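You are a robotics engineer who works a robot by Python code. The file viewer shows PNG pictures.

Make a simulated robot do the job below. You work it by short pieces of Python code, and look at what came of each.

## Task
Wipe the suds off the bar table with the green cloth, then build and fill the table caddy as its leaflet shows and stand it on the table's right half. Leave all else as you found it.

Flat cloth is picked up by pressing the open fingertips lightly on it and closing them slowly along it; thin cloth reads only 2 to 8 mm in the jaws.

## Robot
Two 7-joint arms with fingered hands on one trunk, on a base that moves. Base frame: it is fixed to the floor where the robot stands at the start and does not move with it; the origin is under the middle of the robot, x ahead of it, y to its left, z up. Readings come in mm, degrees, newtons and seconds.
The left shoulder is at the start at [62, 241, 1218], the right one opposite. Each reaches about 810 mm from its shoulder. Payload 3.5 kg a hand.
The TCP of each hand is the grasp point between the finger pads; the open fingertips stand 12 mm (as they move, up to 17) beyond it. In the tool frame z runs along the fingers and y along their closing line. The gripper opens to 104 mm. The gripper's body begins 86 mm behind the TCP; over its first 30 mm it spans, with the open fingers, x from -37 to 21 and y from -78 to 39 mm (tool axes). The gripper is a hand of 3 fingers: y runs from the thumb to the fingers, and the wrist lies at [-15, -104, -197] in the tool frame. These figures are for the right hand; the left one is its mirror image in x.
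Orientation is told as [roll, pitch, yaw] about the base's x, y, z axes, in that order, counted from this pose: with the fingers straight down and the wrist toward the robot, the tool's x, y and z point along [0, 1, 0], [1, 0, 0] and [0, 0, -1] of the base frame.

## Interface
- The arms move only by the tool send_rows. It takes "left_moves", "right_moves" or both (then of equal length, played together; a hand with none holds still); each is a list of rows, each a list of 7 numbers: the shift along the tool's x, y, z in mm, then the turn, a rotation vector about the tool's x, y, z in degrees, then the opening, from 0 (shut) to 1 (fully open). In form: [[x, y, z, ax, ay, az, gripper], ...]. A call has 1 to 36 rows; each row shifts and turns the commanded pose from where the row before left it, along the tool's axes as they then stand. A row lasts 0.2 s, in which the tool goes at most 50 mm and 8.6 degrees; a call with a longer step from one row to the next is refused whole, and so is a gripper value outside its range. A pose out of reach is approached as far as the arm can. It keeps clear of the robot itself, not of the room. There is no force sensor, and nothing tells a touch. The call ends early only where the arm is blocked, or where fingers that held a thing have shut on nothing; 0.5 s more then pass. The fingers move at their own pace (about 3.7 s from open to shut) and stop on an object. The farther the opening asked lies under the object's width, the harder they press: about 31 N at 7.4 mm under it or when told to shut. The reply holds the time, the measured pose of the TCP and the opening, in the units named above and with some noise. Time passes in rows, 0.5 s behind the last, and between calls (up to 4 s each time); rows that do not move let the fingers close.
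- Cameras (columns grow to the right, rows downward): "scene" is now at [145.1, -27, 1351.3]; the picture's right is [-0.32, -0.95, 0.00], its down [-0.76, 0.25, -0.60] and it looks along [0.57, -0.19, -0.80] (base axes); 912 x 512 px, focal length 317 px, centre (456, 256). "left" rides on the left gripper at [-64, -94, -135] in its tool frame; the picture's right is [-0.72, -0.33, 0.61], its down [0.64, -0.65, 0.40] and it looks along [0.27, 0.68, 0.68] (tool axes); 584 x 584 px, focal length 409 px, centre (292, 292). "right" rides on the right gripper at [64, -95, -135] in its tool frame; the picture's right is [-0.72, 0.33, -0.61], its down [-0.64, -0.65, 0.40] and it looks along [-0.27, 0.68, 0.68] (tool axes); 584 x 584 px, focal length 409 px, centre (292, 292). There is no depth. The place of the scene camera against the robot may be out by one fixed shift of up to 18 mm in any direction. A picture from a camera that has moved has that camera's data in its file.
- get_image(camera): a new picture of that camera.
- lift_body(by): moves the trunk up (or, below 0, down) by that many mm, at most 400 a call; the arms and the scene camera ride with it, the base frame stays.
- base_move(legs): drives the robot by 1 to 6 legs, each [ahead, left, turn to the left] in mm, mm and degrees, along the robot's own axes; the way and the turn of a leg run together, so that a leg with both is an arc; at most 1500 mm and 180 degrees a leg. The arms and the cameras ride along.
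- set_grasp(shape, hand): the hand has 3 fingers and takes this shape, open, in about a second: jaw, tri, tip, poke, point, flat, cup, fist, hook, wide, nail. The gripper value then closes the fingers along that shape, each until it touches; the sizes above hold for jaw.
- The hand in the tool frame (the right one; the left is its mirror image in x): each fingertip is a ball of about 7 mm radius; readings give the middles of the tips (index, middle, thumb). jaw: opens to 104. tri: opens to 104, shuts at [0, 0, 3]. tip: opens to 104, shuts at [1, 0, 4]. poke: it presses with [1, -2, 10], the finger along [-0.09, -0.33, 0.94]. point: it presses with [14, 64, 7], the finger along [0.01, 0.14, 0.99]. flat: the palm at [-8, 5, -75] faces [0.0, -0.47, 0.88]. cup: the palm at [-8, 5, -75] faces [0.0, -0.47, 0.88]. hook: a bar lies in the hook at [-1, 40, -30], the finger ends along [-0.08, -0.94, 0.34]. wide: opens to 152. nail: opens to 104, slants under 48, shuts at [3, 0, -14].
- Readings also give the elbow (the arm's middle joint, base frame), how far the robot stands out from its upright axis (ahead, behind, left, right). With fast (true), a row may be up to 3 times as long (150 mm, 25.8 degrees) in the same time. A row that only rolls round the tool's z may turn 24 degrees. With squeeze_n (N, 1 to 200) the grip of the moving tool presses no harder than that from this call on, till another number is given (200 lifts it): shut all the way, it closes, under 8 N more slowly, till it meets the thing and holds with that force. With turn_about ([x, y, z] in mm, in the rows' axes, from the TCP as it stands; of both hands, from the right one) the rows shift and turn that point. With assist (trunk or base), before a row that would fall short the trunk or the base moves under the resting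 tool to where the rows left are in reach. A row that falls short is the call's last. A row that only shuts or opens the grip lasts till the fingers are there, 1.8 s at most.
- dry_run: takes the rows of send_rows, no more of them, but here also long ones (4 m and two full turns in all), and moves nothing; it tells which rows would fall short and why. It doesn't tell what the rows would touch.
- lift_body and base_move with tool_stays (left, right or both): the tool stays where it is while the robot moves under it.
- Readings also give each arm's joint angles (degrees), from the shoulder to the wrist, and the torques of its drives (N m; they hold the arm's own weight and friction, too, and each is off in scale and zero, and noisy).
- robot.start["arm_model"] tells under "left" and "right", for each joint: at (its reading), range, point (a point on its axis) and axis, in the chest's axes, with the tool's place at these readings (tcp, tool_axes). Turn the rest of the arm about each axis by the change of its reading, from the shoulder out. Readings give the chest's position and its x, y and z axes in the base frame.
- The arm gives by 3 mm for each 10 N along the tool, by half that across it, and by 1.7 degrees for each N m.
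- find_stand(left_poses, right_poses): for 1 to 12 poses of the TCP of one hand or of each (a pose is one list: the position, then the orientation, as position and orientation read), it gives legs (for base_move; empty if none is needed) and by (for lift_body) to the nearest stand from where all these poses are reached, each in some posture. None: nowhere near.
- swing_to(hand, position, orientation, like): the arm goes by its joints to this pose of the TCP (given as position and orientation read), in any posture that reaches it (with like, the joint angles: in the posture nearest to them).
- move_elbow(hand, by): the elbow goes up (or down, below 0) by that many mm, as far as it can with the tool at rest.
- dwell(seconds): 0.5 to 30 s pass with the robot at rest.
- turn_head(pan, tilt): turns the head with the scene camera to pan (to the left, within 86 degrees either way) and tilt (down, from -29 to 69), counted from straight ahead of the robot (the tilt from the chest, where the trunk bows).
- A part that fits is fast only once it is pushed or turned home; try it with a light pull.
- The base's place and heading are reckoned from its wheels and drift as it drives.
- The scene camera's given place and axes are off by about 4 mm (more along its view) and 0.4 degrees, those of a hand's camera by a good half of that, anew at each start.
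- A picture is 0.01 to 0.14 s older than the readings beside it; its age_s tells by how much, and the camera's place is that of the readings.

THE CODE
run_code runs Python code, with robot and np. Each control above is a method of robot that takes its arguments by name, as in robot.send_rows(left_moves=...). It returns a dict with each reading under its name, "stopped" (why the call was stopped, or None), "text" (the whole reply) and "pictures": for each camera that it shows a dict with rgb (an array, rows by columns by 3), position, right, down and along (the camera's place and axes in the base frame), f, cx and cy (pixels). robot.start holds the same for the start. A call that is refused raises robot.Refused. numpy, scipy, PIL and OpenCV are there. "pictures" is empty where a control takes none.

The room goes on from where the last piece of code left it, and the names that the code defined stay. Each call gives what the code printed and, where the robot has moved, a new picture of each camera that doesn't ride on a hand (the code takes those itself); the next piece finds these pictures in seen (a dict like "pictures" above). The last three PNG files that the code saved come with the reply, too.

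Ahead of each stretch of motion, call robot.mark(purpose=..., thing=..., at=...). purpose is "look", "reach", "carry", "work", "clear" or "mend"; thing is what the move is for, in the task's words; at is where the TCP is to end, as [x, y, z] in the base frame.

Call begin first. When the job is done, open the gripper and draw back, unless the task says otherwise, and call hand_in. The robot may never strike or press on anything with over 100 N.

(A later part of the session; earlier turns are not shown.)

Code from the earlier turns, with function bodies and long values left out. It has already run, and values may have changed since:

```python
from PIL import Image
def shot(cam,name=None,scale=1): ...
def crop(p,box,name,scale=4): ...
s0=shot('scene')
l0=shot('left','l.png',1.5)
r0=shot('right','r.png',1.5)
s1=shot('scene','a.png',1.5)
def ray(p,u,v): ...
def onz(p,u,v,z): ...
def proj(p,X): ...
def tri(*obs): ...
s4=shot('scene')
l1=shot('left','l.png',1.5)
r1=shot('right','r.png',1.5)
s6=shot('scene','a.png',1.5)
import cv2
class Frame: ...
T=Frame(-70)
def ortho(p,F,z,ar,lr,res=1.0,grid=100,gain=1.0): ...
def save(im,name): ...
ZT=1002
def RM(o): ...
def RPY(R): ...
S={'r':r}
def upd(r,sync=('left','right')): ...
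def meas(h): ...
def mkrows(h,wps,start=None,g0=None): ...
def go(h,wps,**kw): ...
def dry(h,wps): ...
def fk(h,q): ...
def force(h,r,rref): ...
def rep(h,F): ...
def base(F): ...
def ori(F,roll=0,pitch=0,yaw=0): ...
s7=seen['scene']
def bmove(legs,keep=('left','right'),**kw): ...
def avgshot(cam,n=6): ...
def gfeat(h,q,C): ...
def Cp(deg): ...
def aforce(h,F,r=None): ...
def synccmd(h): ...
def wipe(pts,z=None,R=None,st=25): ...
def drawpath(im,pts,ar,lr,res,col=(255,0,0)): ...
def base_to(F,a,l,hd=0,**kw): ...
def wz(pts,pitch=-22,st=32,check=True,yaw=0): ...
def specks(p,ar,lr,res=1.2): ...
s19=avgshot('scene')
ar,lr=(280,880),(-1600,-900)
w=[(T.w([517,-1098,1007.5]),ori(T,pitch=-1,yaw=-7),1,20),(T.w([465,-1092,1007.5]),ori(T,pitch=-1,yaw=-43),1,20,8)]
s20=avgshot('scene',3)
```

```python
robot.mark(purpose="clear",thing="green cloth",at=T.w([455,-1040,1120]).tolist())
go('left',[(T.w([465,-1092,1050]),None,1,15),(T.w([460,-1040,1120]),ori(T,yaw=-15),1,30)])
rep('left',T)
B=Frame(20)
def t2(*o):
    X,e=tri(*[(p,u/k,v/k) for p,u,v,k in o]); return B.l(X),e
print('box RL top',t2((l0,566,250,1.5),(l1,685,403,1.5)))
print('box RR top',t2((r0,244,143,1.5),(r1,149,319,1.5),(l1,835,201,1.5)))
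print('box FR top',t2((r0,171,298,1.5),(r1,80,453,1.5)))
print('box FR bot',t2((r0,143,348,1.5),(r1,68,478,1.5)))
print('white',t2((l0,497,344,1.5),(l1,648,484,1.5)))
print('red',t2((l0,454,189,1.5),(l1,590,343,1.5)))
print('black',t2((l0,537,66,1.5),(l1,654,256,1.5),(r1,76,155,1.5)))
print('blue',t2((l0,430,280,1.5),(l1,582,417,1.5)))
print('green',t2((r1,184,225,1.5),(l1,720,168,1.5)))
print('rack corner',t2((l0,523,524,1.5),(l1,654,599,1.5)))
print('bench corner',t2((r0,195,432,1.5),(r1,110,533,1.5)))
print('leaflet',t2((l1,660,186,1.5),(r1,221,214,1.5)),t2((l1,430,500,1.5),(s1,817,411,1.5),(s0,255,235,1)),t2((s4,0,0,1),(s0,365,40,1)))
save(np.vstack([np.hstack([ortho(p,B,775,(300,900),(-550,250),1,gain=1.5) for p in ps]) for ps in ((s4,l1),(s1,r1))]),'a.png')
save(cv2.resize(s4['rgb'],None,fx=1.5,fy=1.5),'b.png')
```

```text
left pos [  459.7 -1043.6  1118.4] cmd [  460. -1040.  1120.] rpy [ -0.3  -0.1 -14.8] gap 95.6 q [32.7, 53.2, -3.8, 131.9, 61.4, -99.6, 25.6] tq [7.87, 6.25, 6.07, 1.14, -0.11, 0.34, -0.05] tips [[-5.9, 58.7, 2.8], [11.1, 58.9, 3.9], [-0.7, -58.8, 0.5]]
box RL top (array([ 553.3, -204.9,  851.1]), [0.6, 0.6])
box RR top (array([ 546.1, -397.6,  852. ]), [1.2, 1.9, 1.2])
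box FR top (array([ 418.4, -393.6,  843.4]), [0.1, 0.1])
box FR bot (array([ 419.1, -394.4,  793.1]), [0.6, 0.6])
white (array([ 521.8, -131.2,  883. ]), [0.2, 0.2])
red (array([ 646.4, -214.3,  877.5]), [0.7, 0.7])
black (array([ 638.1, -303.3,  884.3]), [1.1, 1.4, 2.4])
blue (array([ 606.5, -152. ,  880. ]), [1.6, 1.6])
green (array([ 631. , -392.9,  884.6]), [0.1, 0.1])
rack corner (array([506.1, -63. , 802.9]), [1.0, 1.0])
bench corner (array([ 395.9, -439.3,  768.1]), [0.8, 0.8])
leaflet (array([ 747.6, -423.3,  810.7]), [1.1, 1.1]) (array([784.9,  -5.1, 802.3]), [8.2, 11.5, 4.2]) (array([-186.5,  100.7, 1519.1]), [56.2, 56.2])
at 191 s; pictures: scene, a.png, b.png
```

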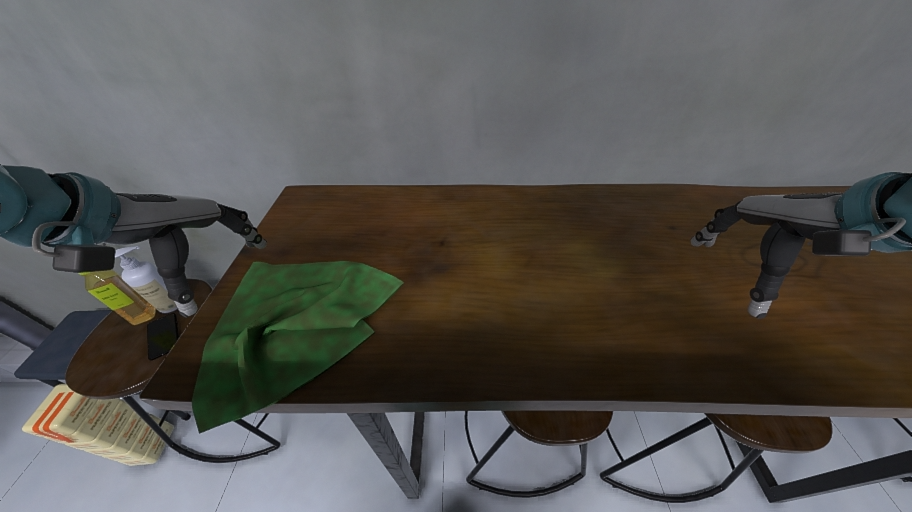

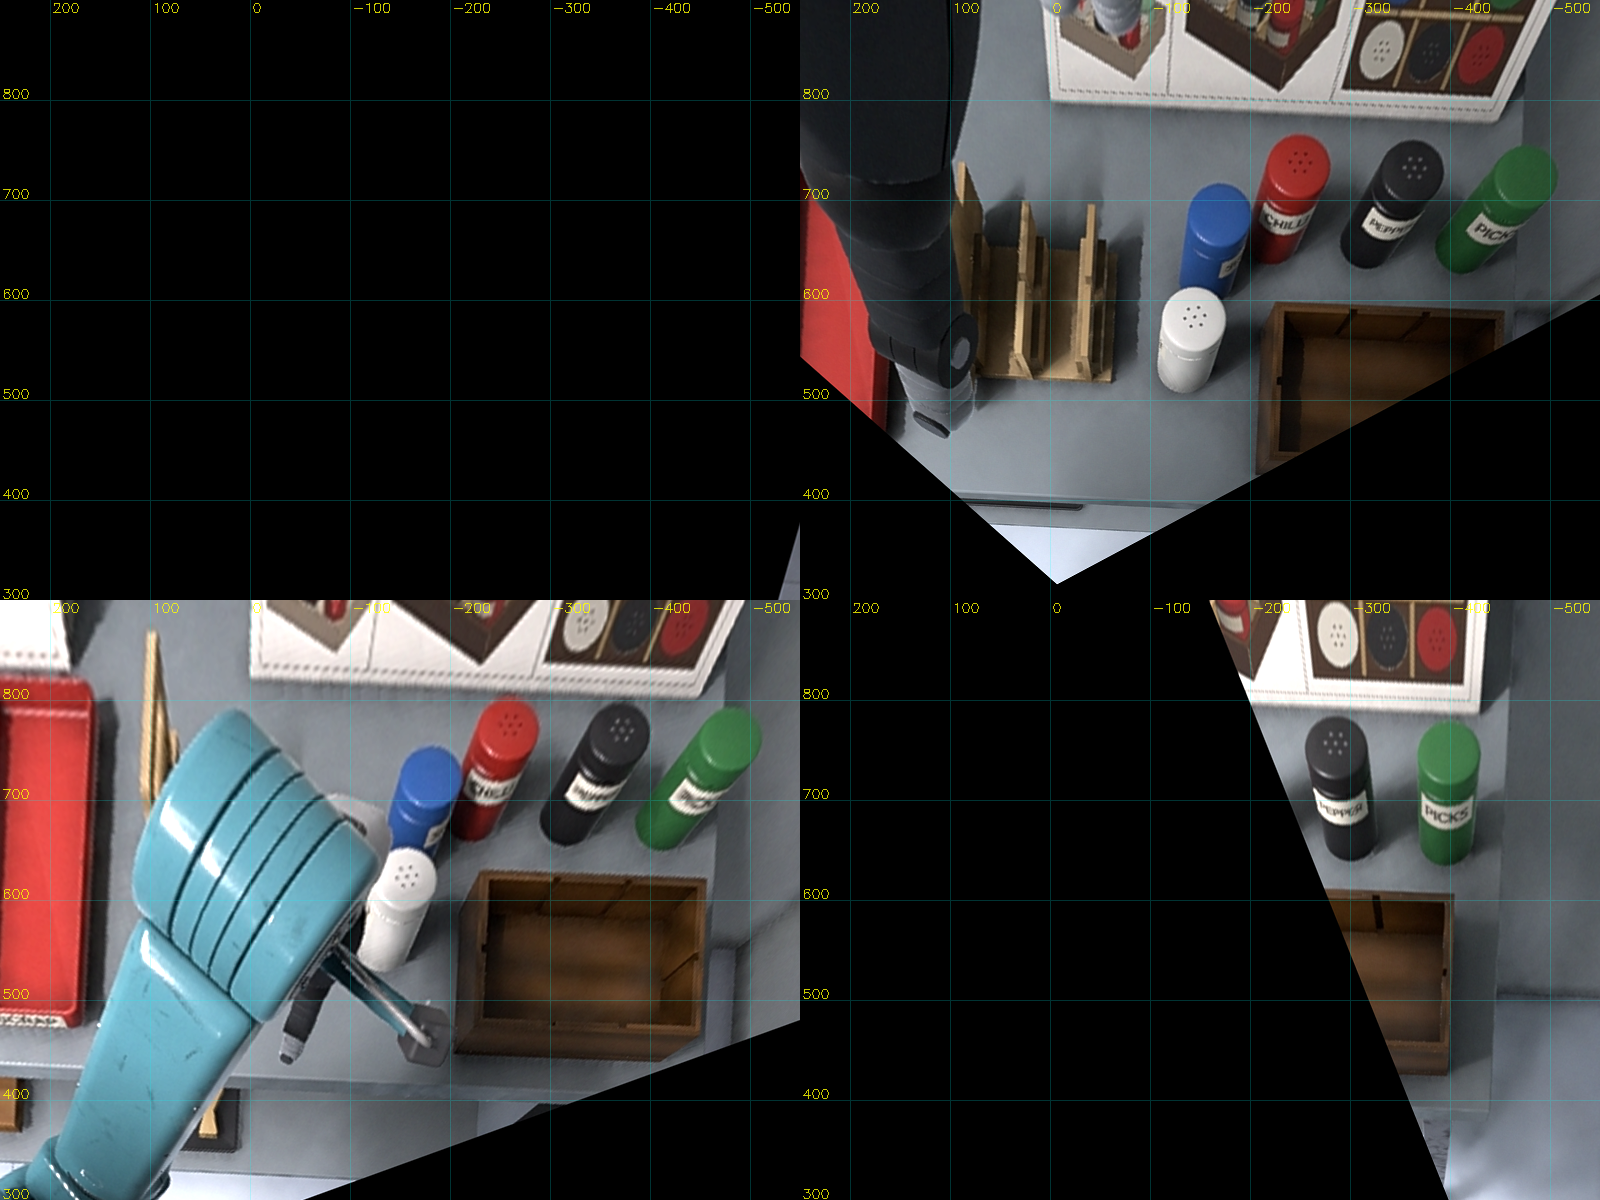

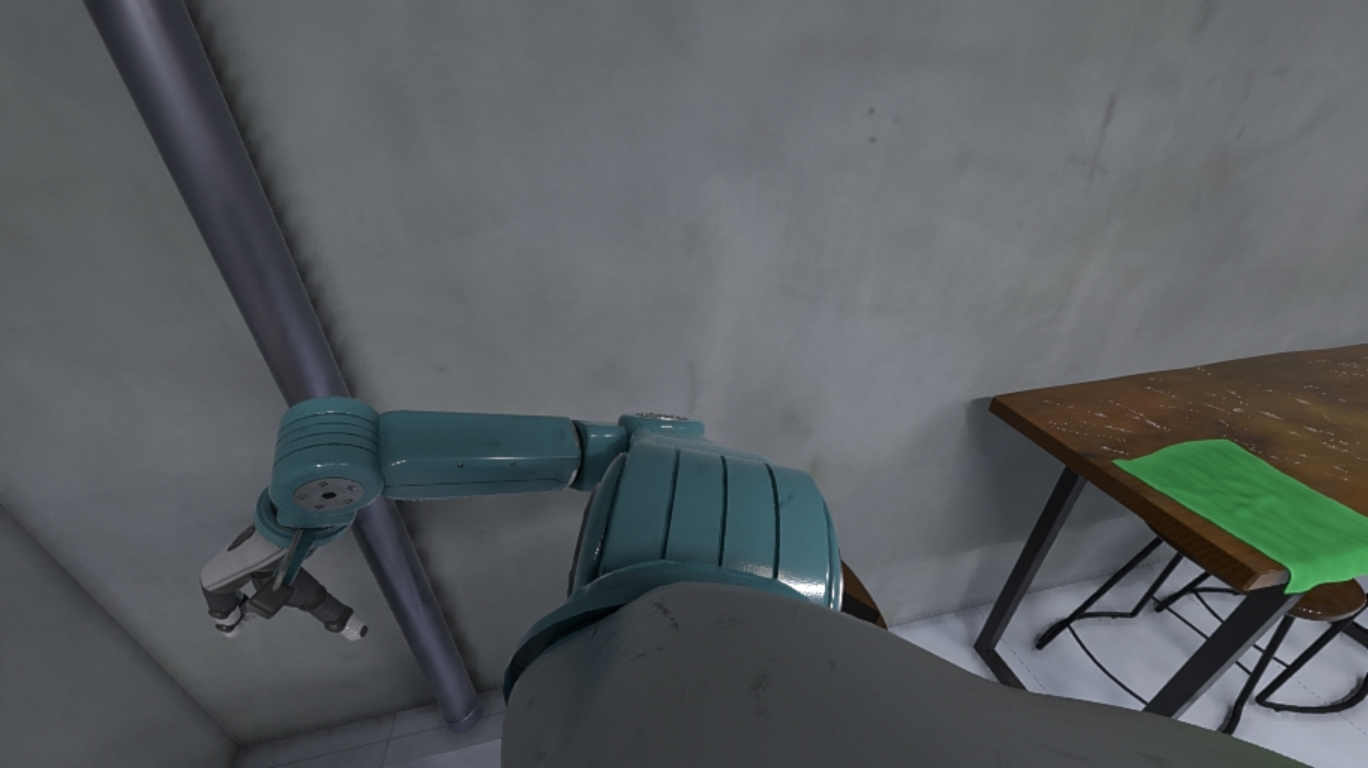

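```python
sT=avgshot('scene',3)
print('floor box',T.l(onz(sT,150,465,0)),T.l(onz(s6,237,432,0)))
robot.mark(purpose="reach",thing="table caddy dividers",at=B.w([570,-40,900]).tolist())
def leg(b,t):
    d=np.array([t[0]-b[0],t[1]-b[1]]); th=np.radians(t[2]-b[2]); h0=np.radians(b[2])+th/2
    c,s_=np.cos(h0),np.sin(h0); v=np.array([c*d[0]+s_*d[1],-s_*d[0]+c*d[1]])
    if abs(th)>1e-3: v*= (th/2)/np.sin(th/2)
    return [float(v[0]),float(v[1]),float(t[2]-b[2])]
b0=base(B); w1=[-900,60,0]; w2=[65,-110,0]
print(b0,leg(b0,w1),leg(w1,w2))
upd(robot.base_move(legs=[[-100,120,0],leg([b0[0]+120,b0[1]+100,b0[2]],[-1120,90,0]),leg([-1120,90,0],w2)]))
print(base(B))
upd(robot.turn_head(pan=0,tilt=56))
print(S['r']['text'])
b1=avgshot('scene'); bl1=avgshot('left'); br1=avgshot('right')
crop(b1,(300,140,620,340),'a.png',5)
save(cv2.resize(bl1['rgb'],None,fx=1.5,fy=1.5),'l.png');save(cv2.resize(br1['rgb'],None,fx=1.5,fy=1.5),'r.png')
```

```text
floor box [ 480.6 -167.6    0. ] [ 484.8 -128.4    0. ]
[-1343.7   -46.6   -90.2] [264.1313505627992, 432.7974892988718, 90.2] [965.0, -170.0, 0.0]
[  49.3 -108.8    0.3]
clock: 205.2
left_position: [369.0, 337.9, 1118.8]
left_orientation: [-0.1, -0.1, 5.4]
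left_finger_gap: 95.6
left_shape: jaw
left_fingertips: [[-5.9, 58.7, 2.8], [11.1, 58.9, 3.9], [-0.7, -58.8, 0.5]]
left_joint angles: [32.6, 53.2, -3.7, 132.0, 61.5, -99.5, 25.4]
left_joint torques: [7.79, 6.09, 5.73, 1.16, -0.23, 0.34, -0.03]
left_elbow: [67.5, 420.2, 1133.1]
right_position: [594.4, -267.1, 1120.2]
right_orientation: [0.0, 0.0, 20.4]
right_finger_gap: 103.4
right_shape: jaw
right_fingertips: [[6.7, 57.7, 3.2], [-10.7, 58.5, 3.6], [0.4, -58.8, 2.7]]
right_joint angles: [26.6, 68.8, -3.5, 131.6, 62.3, -90.1, 39.4]
right_joint torques: [6.25, 7.21, 5.17, -0.21, -0.25, 0.53, -0.05]
right_elbow: [374.3, -535.0, 1190.4]
trunk travel left (down, up): [-375.0, 379.0]
robot x, y, heading: [83.6, -85.4, 20.3]
stands out: [492.0, 240.0, 559.0, 597.0]
chest position: [110.8, -75.0, 1280.2]
chest axes: [[0.9346, 0.3477, -0.0754], [-0.3487, 0.9372, 0.0], [0.0707, 0.0263, 0.9972]]
head pan, tilt: [0.0, 55.9]
at 206 s; pictures: scene, a.png, l.png, r.png
```

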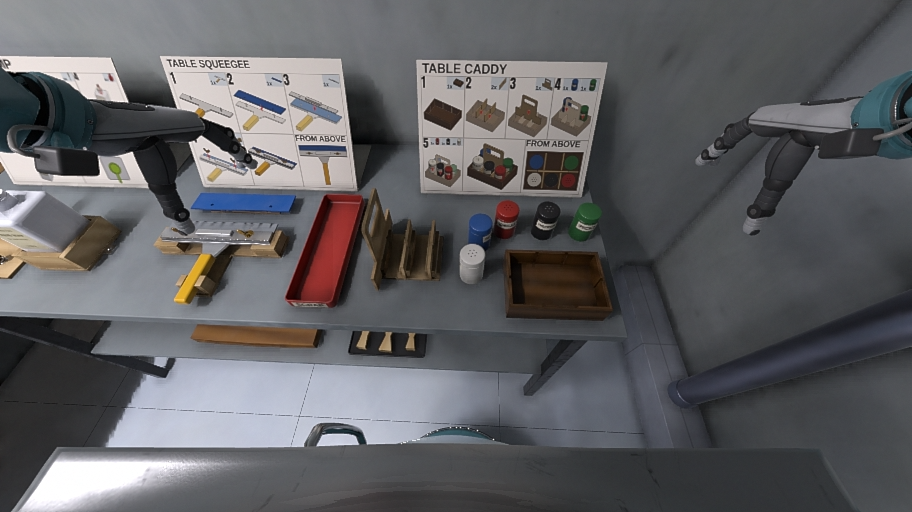

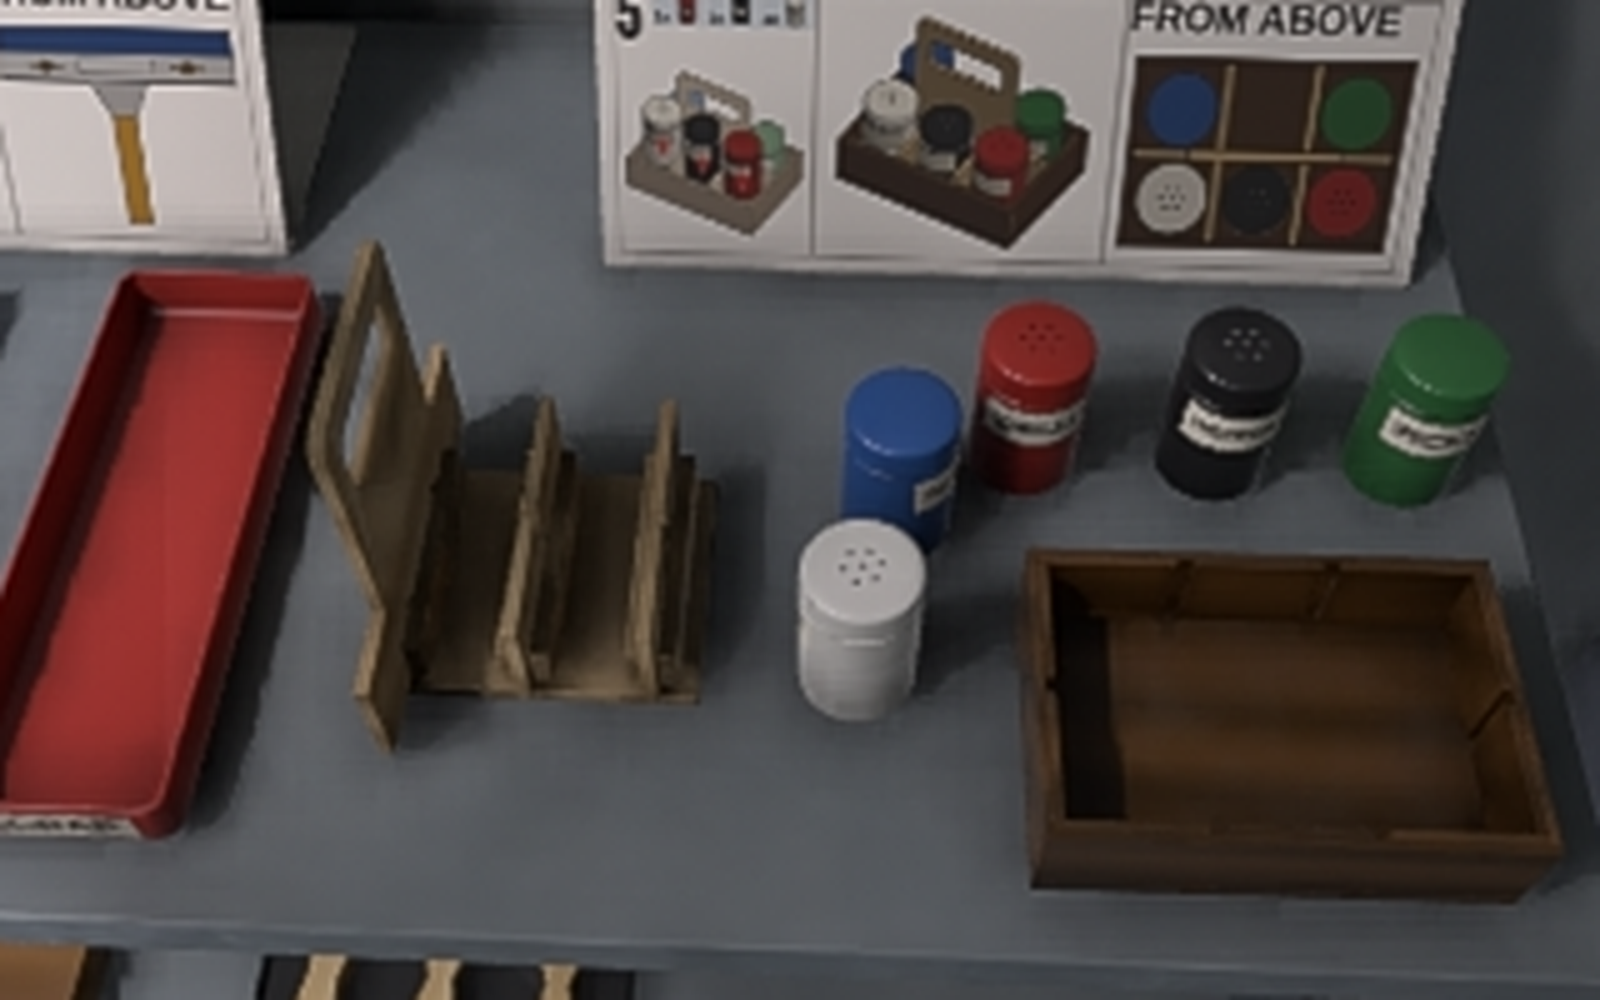

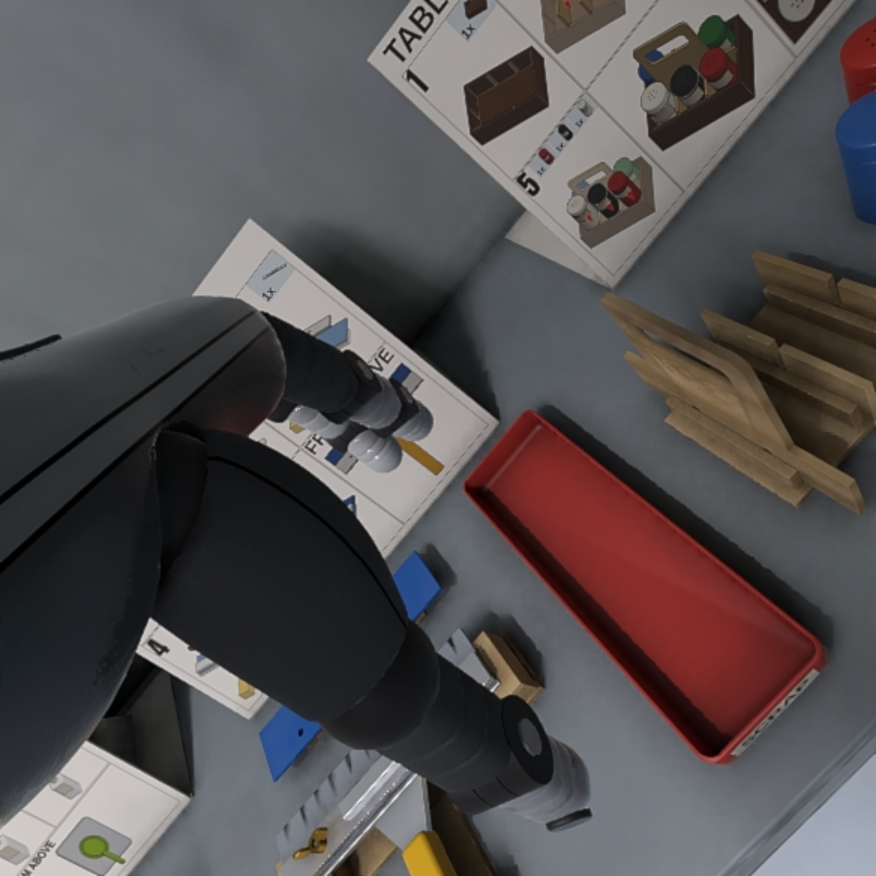

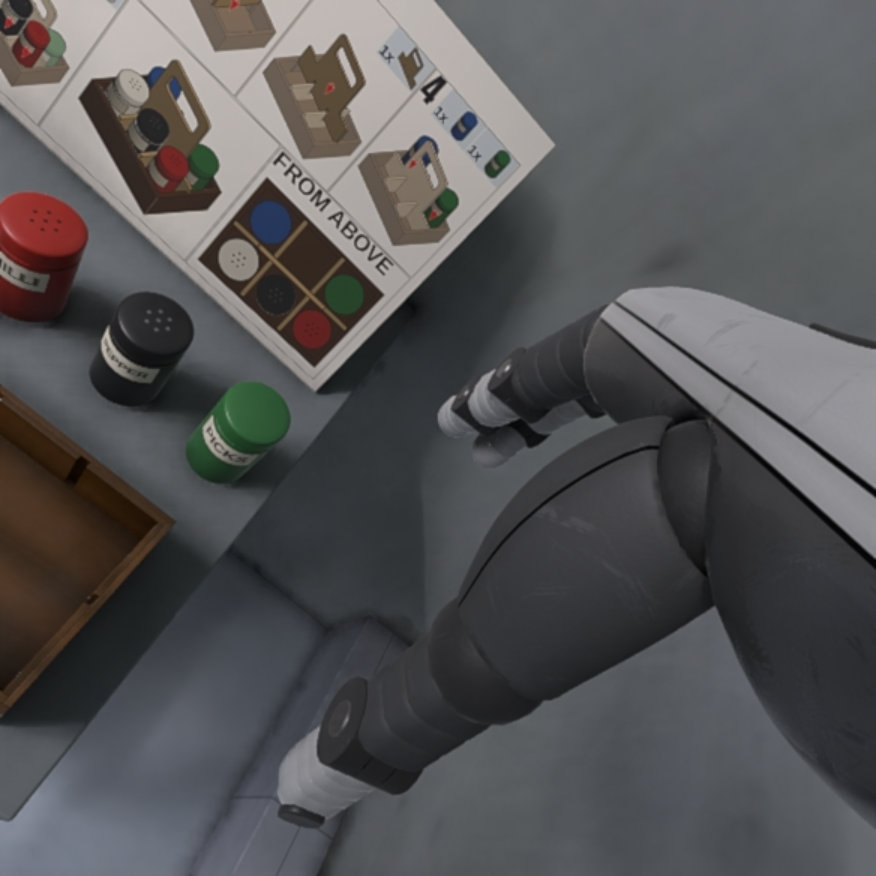

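```python
def rect(p,O,U,V,w,h,res):
    u=np.arange(0,w,res);v=np.arange(h,0,-res); UU,VV=np.meshgrid(u,v)
    X=O+UU[...,None]*U+VV[...,None]*V
    uv=proj(p,X).astype(np.float32)-0.5
    return cv2.remap(p['rgb'],uv[...,0],uv[...,1],cv2.INTER_CUBIC)
BR=tri((br1,316/1.5,392/1.5),(b1,582,197))[0]; TR=tri((br1,555/1.5,145/1.5),(b1,607,62))[0]; BL=tri((bl1,612/1.5,288/1.5),(b1,421,193))[0]
print(B.l(BR),B.l(TR),B.l(BL))
U=(BR-BL)/np.linalg.norm(BR-BL); V=(TR-BR)/np.linalg.norm(TR-BR)
def g(im,k=1.5): return np.clip(255*(im/255.)**0.8*k/1.25,0,255).astype(np.uint8)
save(g(rect(l0,BL-U*30-V*20,U,V,470,350,0.33)),'a.png'); save(g(rect(br1,BL+U*100,U,V,330,300,0.3),1.3),'b.png')
crop(bl1,(390,150,584,350),'c.png',6)
```

```text
[ 763.3 -432.   810.6] [ 938.5 -441.  1060.4] [778.3 -12.3 809.8]
at 206 s; pictures: a.png, b.png, c.png
```

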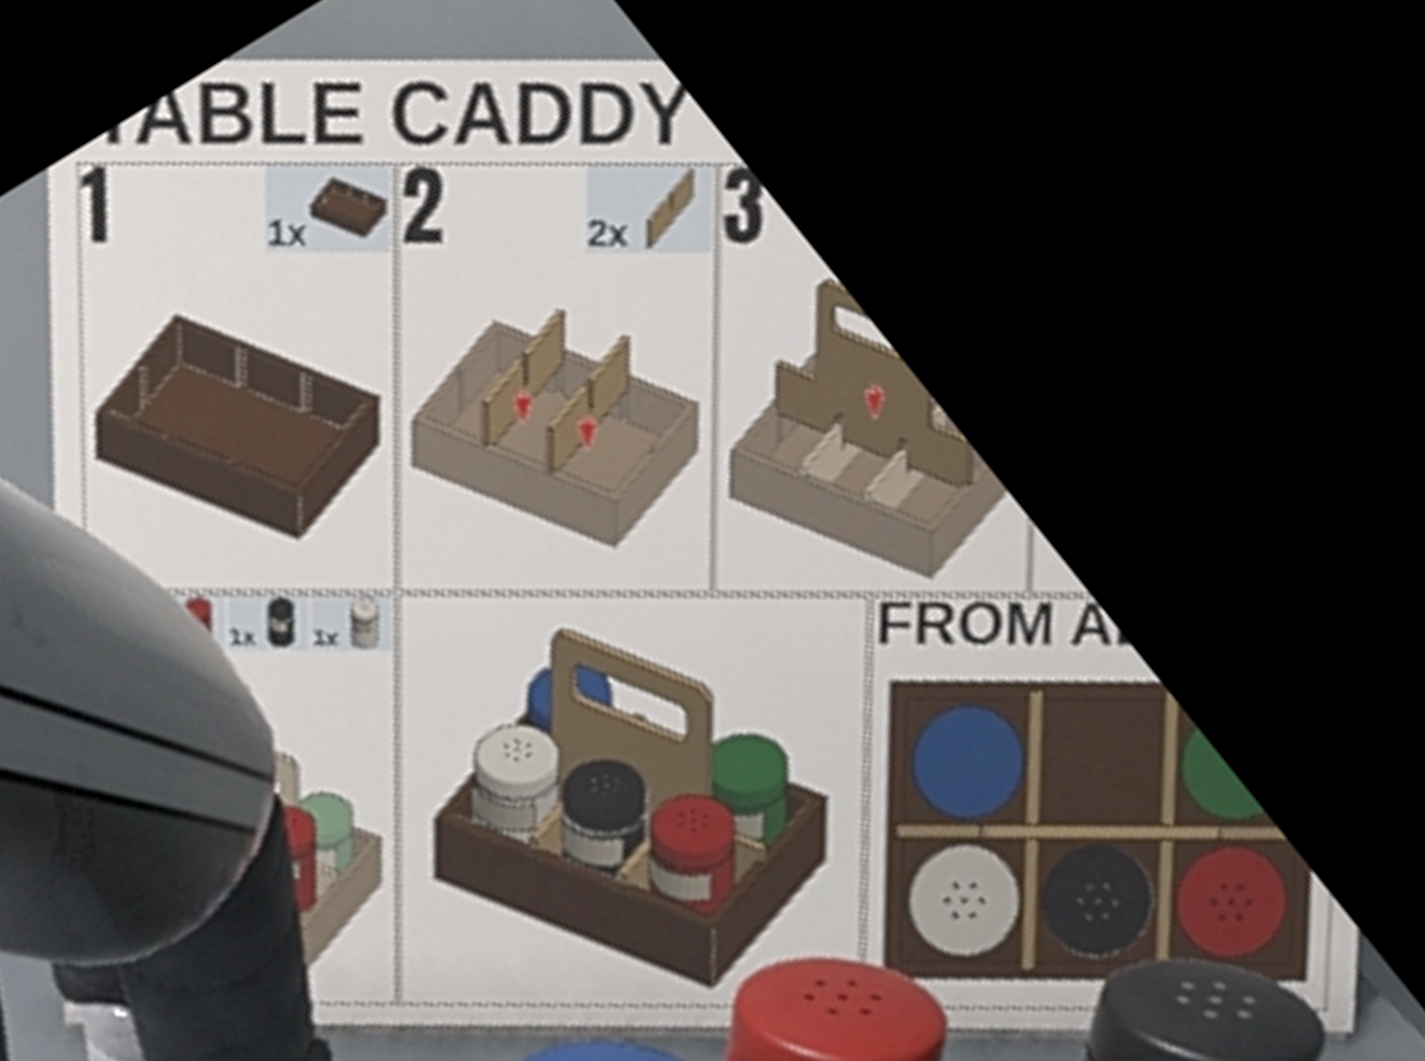

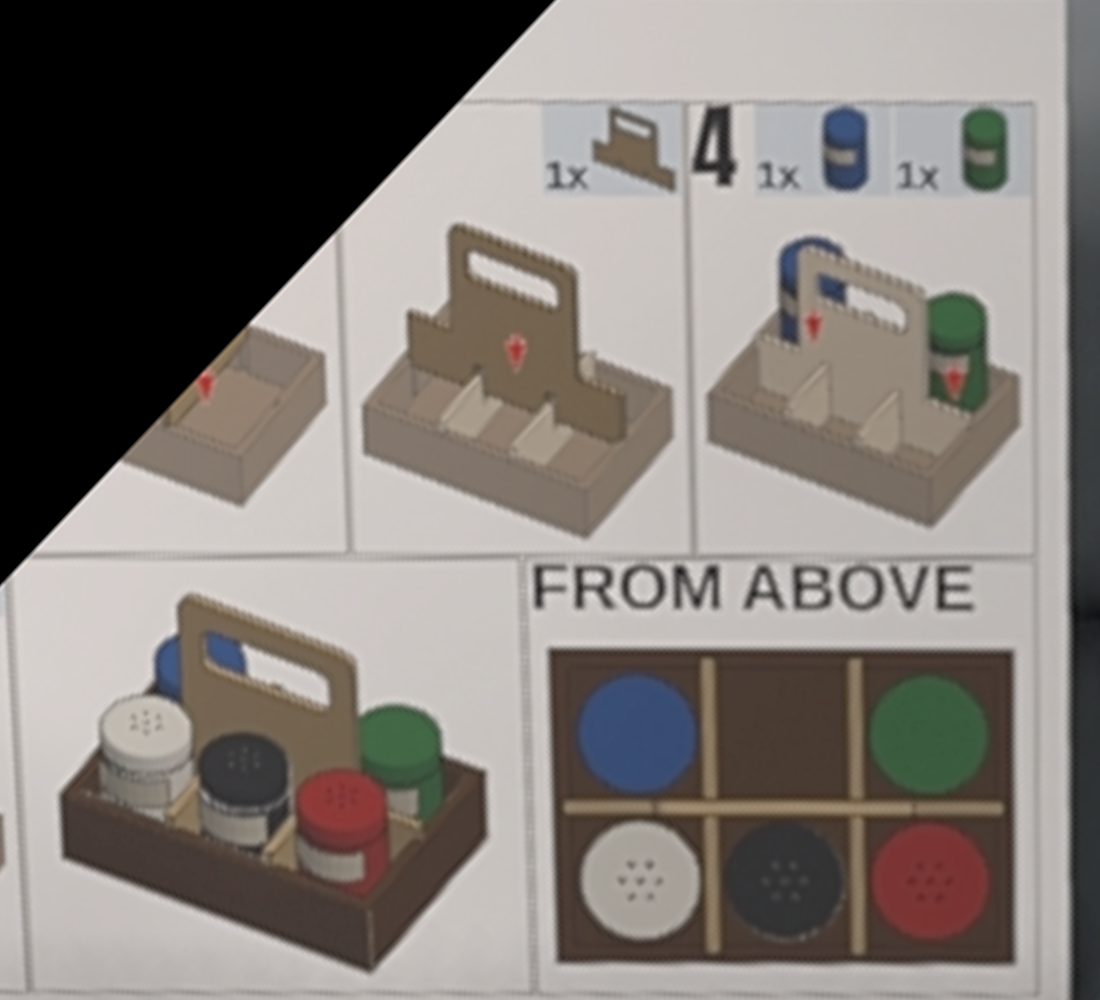

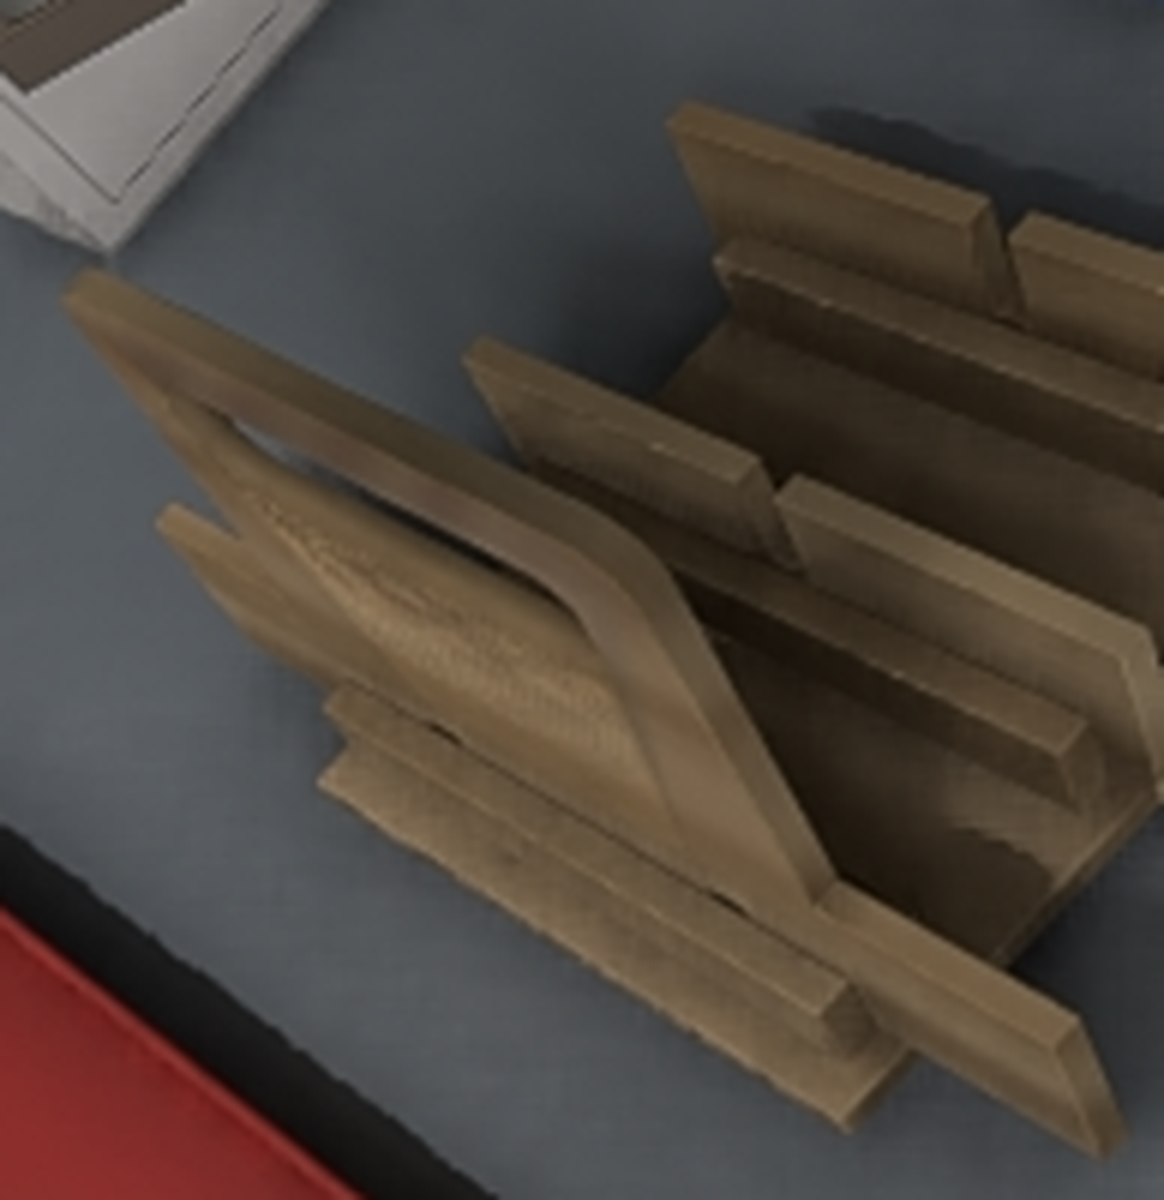

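```python
def cp(p,box,k,u,v): return (p,box[0]+u/k,box[1]+v/k)
def tB(*o):
    X,e=tri(*o); return B.l(X),e
bs=(300,140); bl=(390,150)
print('div1 rear top',tB(cp(b1,bs,5,669,402),cp(bl1,bl,6,678,112)))
print('div2 rear top',tB(cp(b1,bs,5,547,398),cp(bl1,bl,6,474,348)))
print('div2 front top',tB(cp(b1,bs,5,508,640),cp(bl1,bl,6,1134,644)))
print('hand front shoulder',tB(cp(b1,bs,5,365,696),cp(bl1,bl,6,1066,1030)))
print('hand rear shoulder',tB(cp(b1,bs,5,437,347),cp(bl1,bl,6,165,514)))
print('hand front bottom',tB(cp(b1,bs,5,388,750),cp(bl1,bl,6,1115,1150)))
print('hand top',tB(cp(b1,bs,5,371,242),cp(bl1,bl,6,75,283)))
print('box RR',tB(cp(b1,bs,5,1486,562),(br1,175/1.5,521/1.5)))
print([B.l(onz(*cp(b1,bs,5,u,v),852)) for u,v in ((1030,549),(1486,562),(1562,850),(1043,838),(643,643))])
w=[(B.w([490,-350,1010]),ori(B,yaw=40),1,50),(B.w([510,-230,960]),ori(B,yaw=88),1,50),(B.w([560,-48,850]),ori(B,yaw=88),1,50),(B.w([560,15,850]),None,1,50),(B.w([470,-275,840]),None,1,50),(B.w([470,-340,840]),None,1,50)]
print(dry('right',w))
print(robot.find_stand(right_poses=[[*B.w(p).tolist(),0,0,20+y] for p,y in (([560,-48,850],88),([560,15,850],88),([580,75,930],88),([580,75,1020],88),([470,-275,840],88),([470,-340,840],88),([470,-340,950],88),([485,-300,920],0))])['text'])
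```

```text
div1 rear top (array([635.2, -55.5, 867.4]), [3.9, 3.9])
div2 rear top (array([637.1,  -1.1, 867.4]), [3.9, 3.9])
div2 front top (array([512. ,   3.7, 866.9]), [2.9, 2.9])
hand front shoulder (array([485.6,  57.9, 866. ]), [3.6, 3.6])
hand rear shoulder (array([669.3,  52.1, 865.9]), [3.4, 3.4])
hand front bottom (array([485.1,  58.8, 819.9]), [4.7, 4.7])
hand top (array([628.9,  53.6, 969.9]), [3.3, 3.3])
box RR (array([ 558.4, -406.5,  855.8]), [5.0, 5.0])
[array([ 572. , -213.3,  852. ]), array([ 566.5, -407.5,  852. ]), array([ 433.3, -404. ,  852. ]), array([ 436.9, -207.2,  852. ]), array([523.4, -49.7, 852. ])]
every row is in reach
right fingertips at the last pose, as now bent (base frame): [[534.0, -107.0, 836.0], [550.0, -101.0, 835.0], [576.0, -217.0, 837.0]]
legs: [[150.0, 150.0, 0.0]]
by: 0.0
at 208 s; pictures: scene
```

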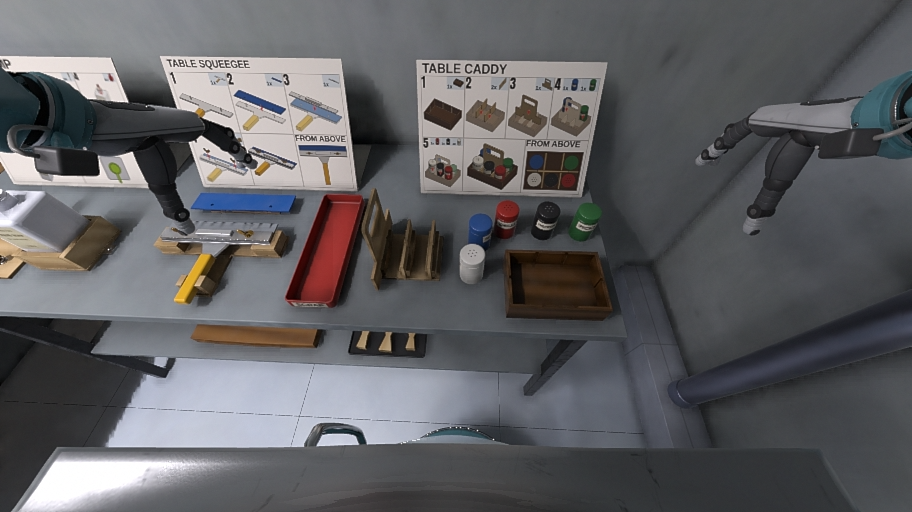

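```python
robot.mark(purpose="reach",thing="first divider",at=B.w([550,-52,850]).tolist())
base_to(B,115,-90,0)
PIC={}
def snap(tag,cams=('scene','left','right'),n=5):
    for c in cams:
        p=avgshot(c,n); p['cam']=c; p['r']=S['r']; PIC[tag+c[0]]=p
def show(k,name,s=1.5,gain=1.5): save(g(cv2.resize(PIC[k]['rgb'],None,fx=s,fy=s,interpolation=cv2.INTER_CUBIC),gain),name)
snap('A')
go('right',[(B.w([495,-370,1000]),ori(B,yaw=40),0.6,32)]); snap('B',('right',)); rep('right',B)
go('right',[(B.w([505,-270,950]),ori(B,yaw=75),0.3,28)]); snap('C',('right',)); rep('right',B)
go('right',[(B.w([545,-70,925]),ori(B,yaw=88),0.26,28)]); snap('D'); rep('right',B)
save(g(np.hstack([cv2.resize(PIC[k]['rgb'],None,fx=1.4,fy=1.4) for k in ('Ar','Br')])),'a.png')
save(g(np.hstack([cv2.resize(PIC[k]['rgb'],None,fx=1.4,fy=1.4) for k in ('Cr','Dr')])),'b.png')
show('Dl','c.png')
```

```text
base [118.3 -90.5   0. ] 209.1
right pos [ 494.9 -369.2  998. ] cmd [ 495. -370. 1000.] rpy [-0.2 -0.2 39.9] gap 67.1 q [4.6, 64.1, -5.6, 130.8, 66.8, -65.7, -0.5] tq [4.87, 7.44, 5.36, 1.45, 0.22, 0.58, 0.0] tips [[5.9, 38.0, 3.9], [-11.4, 38.8, 4.1], [0.7, -42.0, 3.0]]
right pos [ 502.1 -268.9  948.1] cmd [ 505. -270.  950.] rpy [-0.2 -0.2 75.3] gap 31.3 q [26.6, 46.4, -31.0, 116.7, 73.0, -74.2, -33.4] tq [8.43, 4.79, 4.58, 2.47, 0.36, 0.48, -0.05] tips [[6.3, 21.9, 3.9], [-11.0, 24.2, 3.2], [-0.1, -21.9, 2.7]]
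right pos [545.3 -70.1 925. ] cmd [545. -70. 925.] rpy [-0.1  0.2 87.9] gap 28.2 q [44.7, 13.1, -50.4, 90.7, 60.7, -76.5, -35.4] tq [11.06, -1.51, 4.16, 3.15, 0.54, 0.45, -0.12] tips [[5.7, 19.9, 4.4], [-10.6, 20.9, 3.2], [0.0, -21.0, 3.0]]
at 216 s; pictures: scene, a.png, b.png, c.png
```

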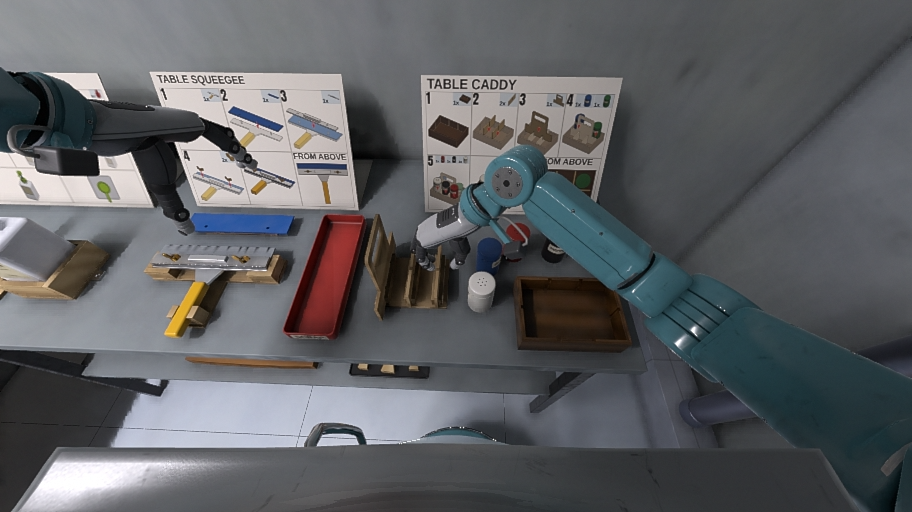

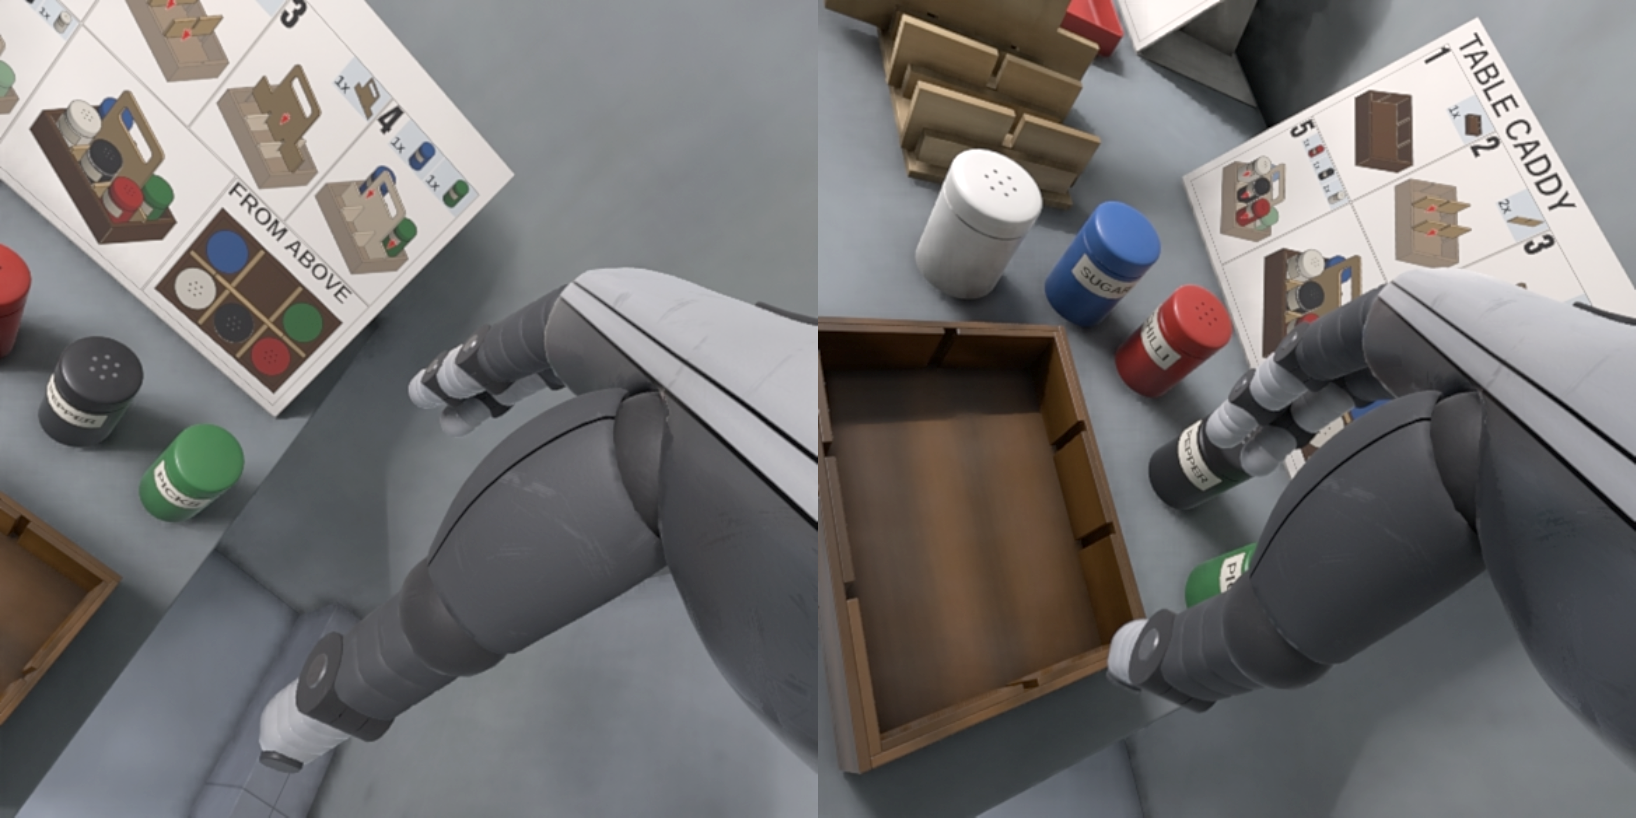

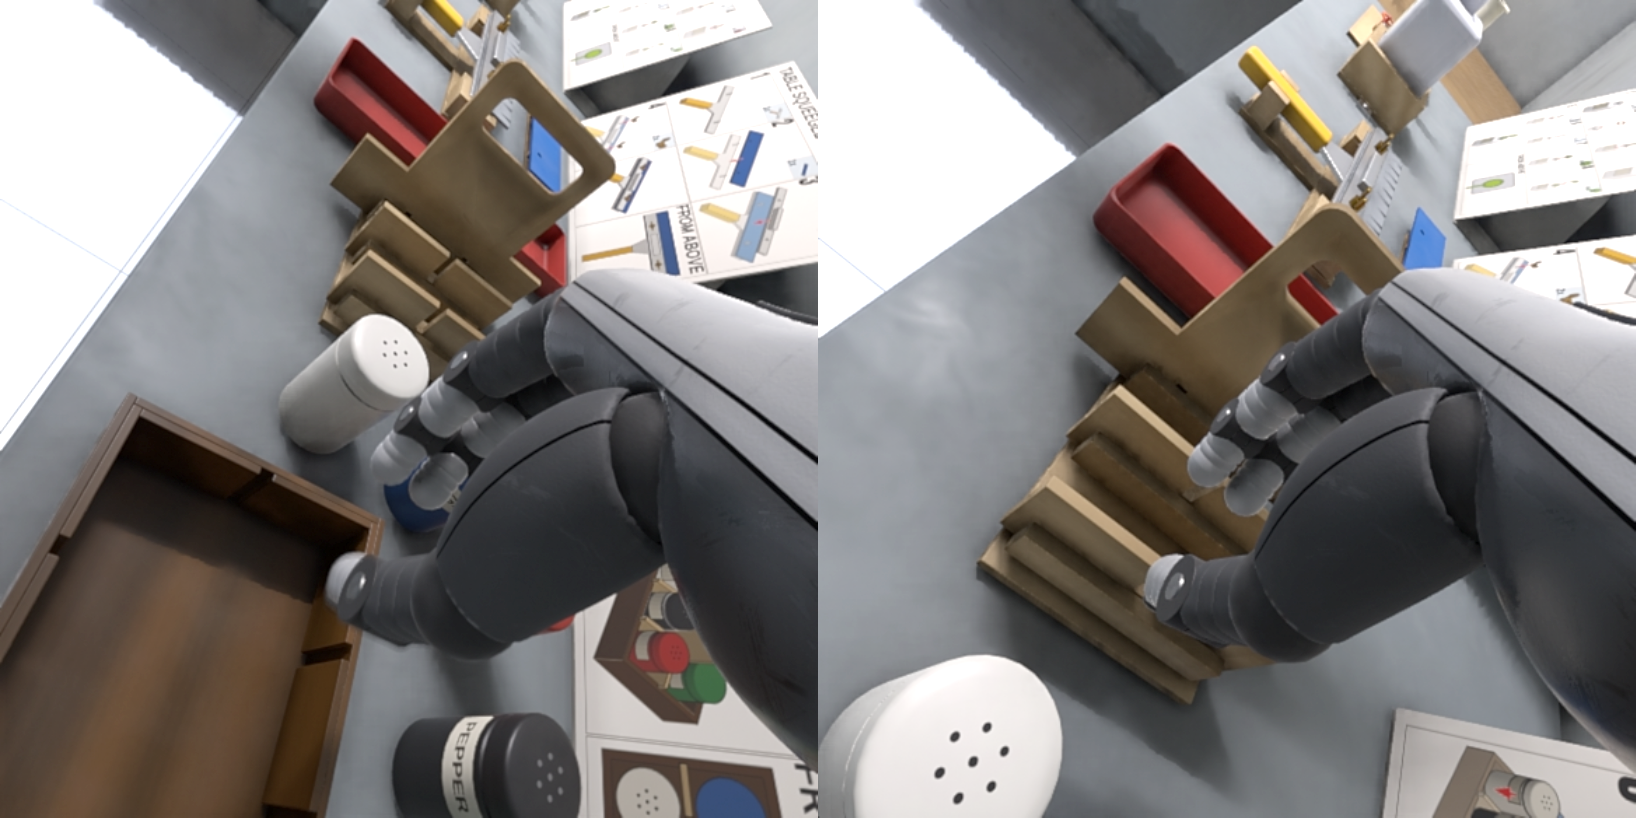

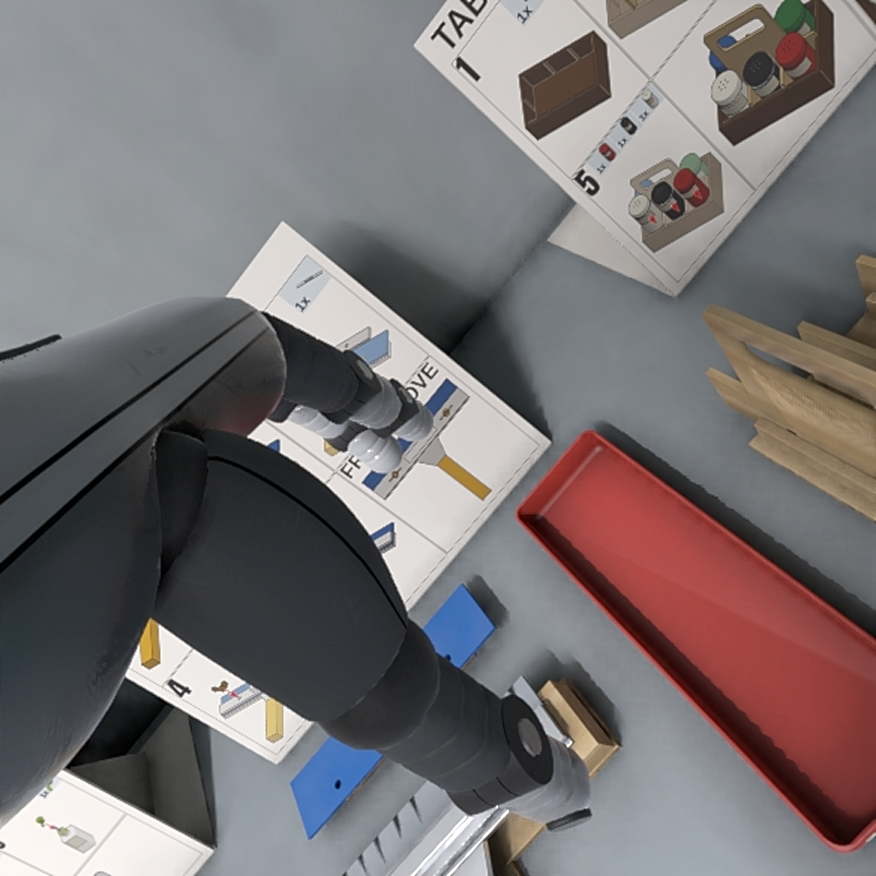

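```python
def zoom(k,box,s,name=None,gain=1.6,lines=None,pts=None):
    p=PIC[k] if isinstance(k,str) else k
    im=np.array(Image.fromarray(p['rgb']).crop(box).resize((int((box[2]-box[0])*s),int((box[3]-box[1])*s)),Image.BICUBIC))
    im=np.ascontiguousarray(g(im,gain))
    if lines:
        ov=im.copy()
        for a,b,c in lines:
            uv=(proj(p,np.array([a,b]))-box[:2])*s-0.5
            if np.abs(uv).max()<2e4: cv2.line(ov,tuple((uv[0]*16).astype(int).tolist()),tuple((uv[1]*16).astype(int).tolist()),c,1,cv2.LINE_AA,4)
        im=cv2.addWeighted(im,0.35,ov,0.65,0)
    if pts is not None:
        for X in pts:
            uv=(proj(p,X)-box[:2])*s; cv2.circle(im,tuple(uv.round().astype(int).tolist()),2,(255,0,0),-1)
    if name: save(im,name)
    return im
zoom('Br',(0,0,250,170),6,'a.png'); zoom('Br',(0,215,260,565),4,'b.png',2); zoom('Cr',(210,30,460,280),5,'c.png');
```

```text
at 216 s; pictures: a.png, b.png, c.png
```

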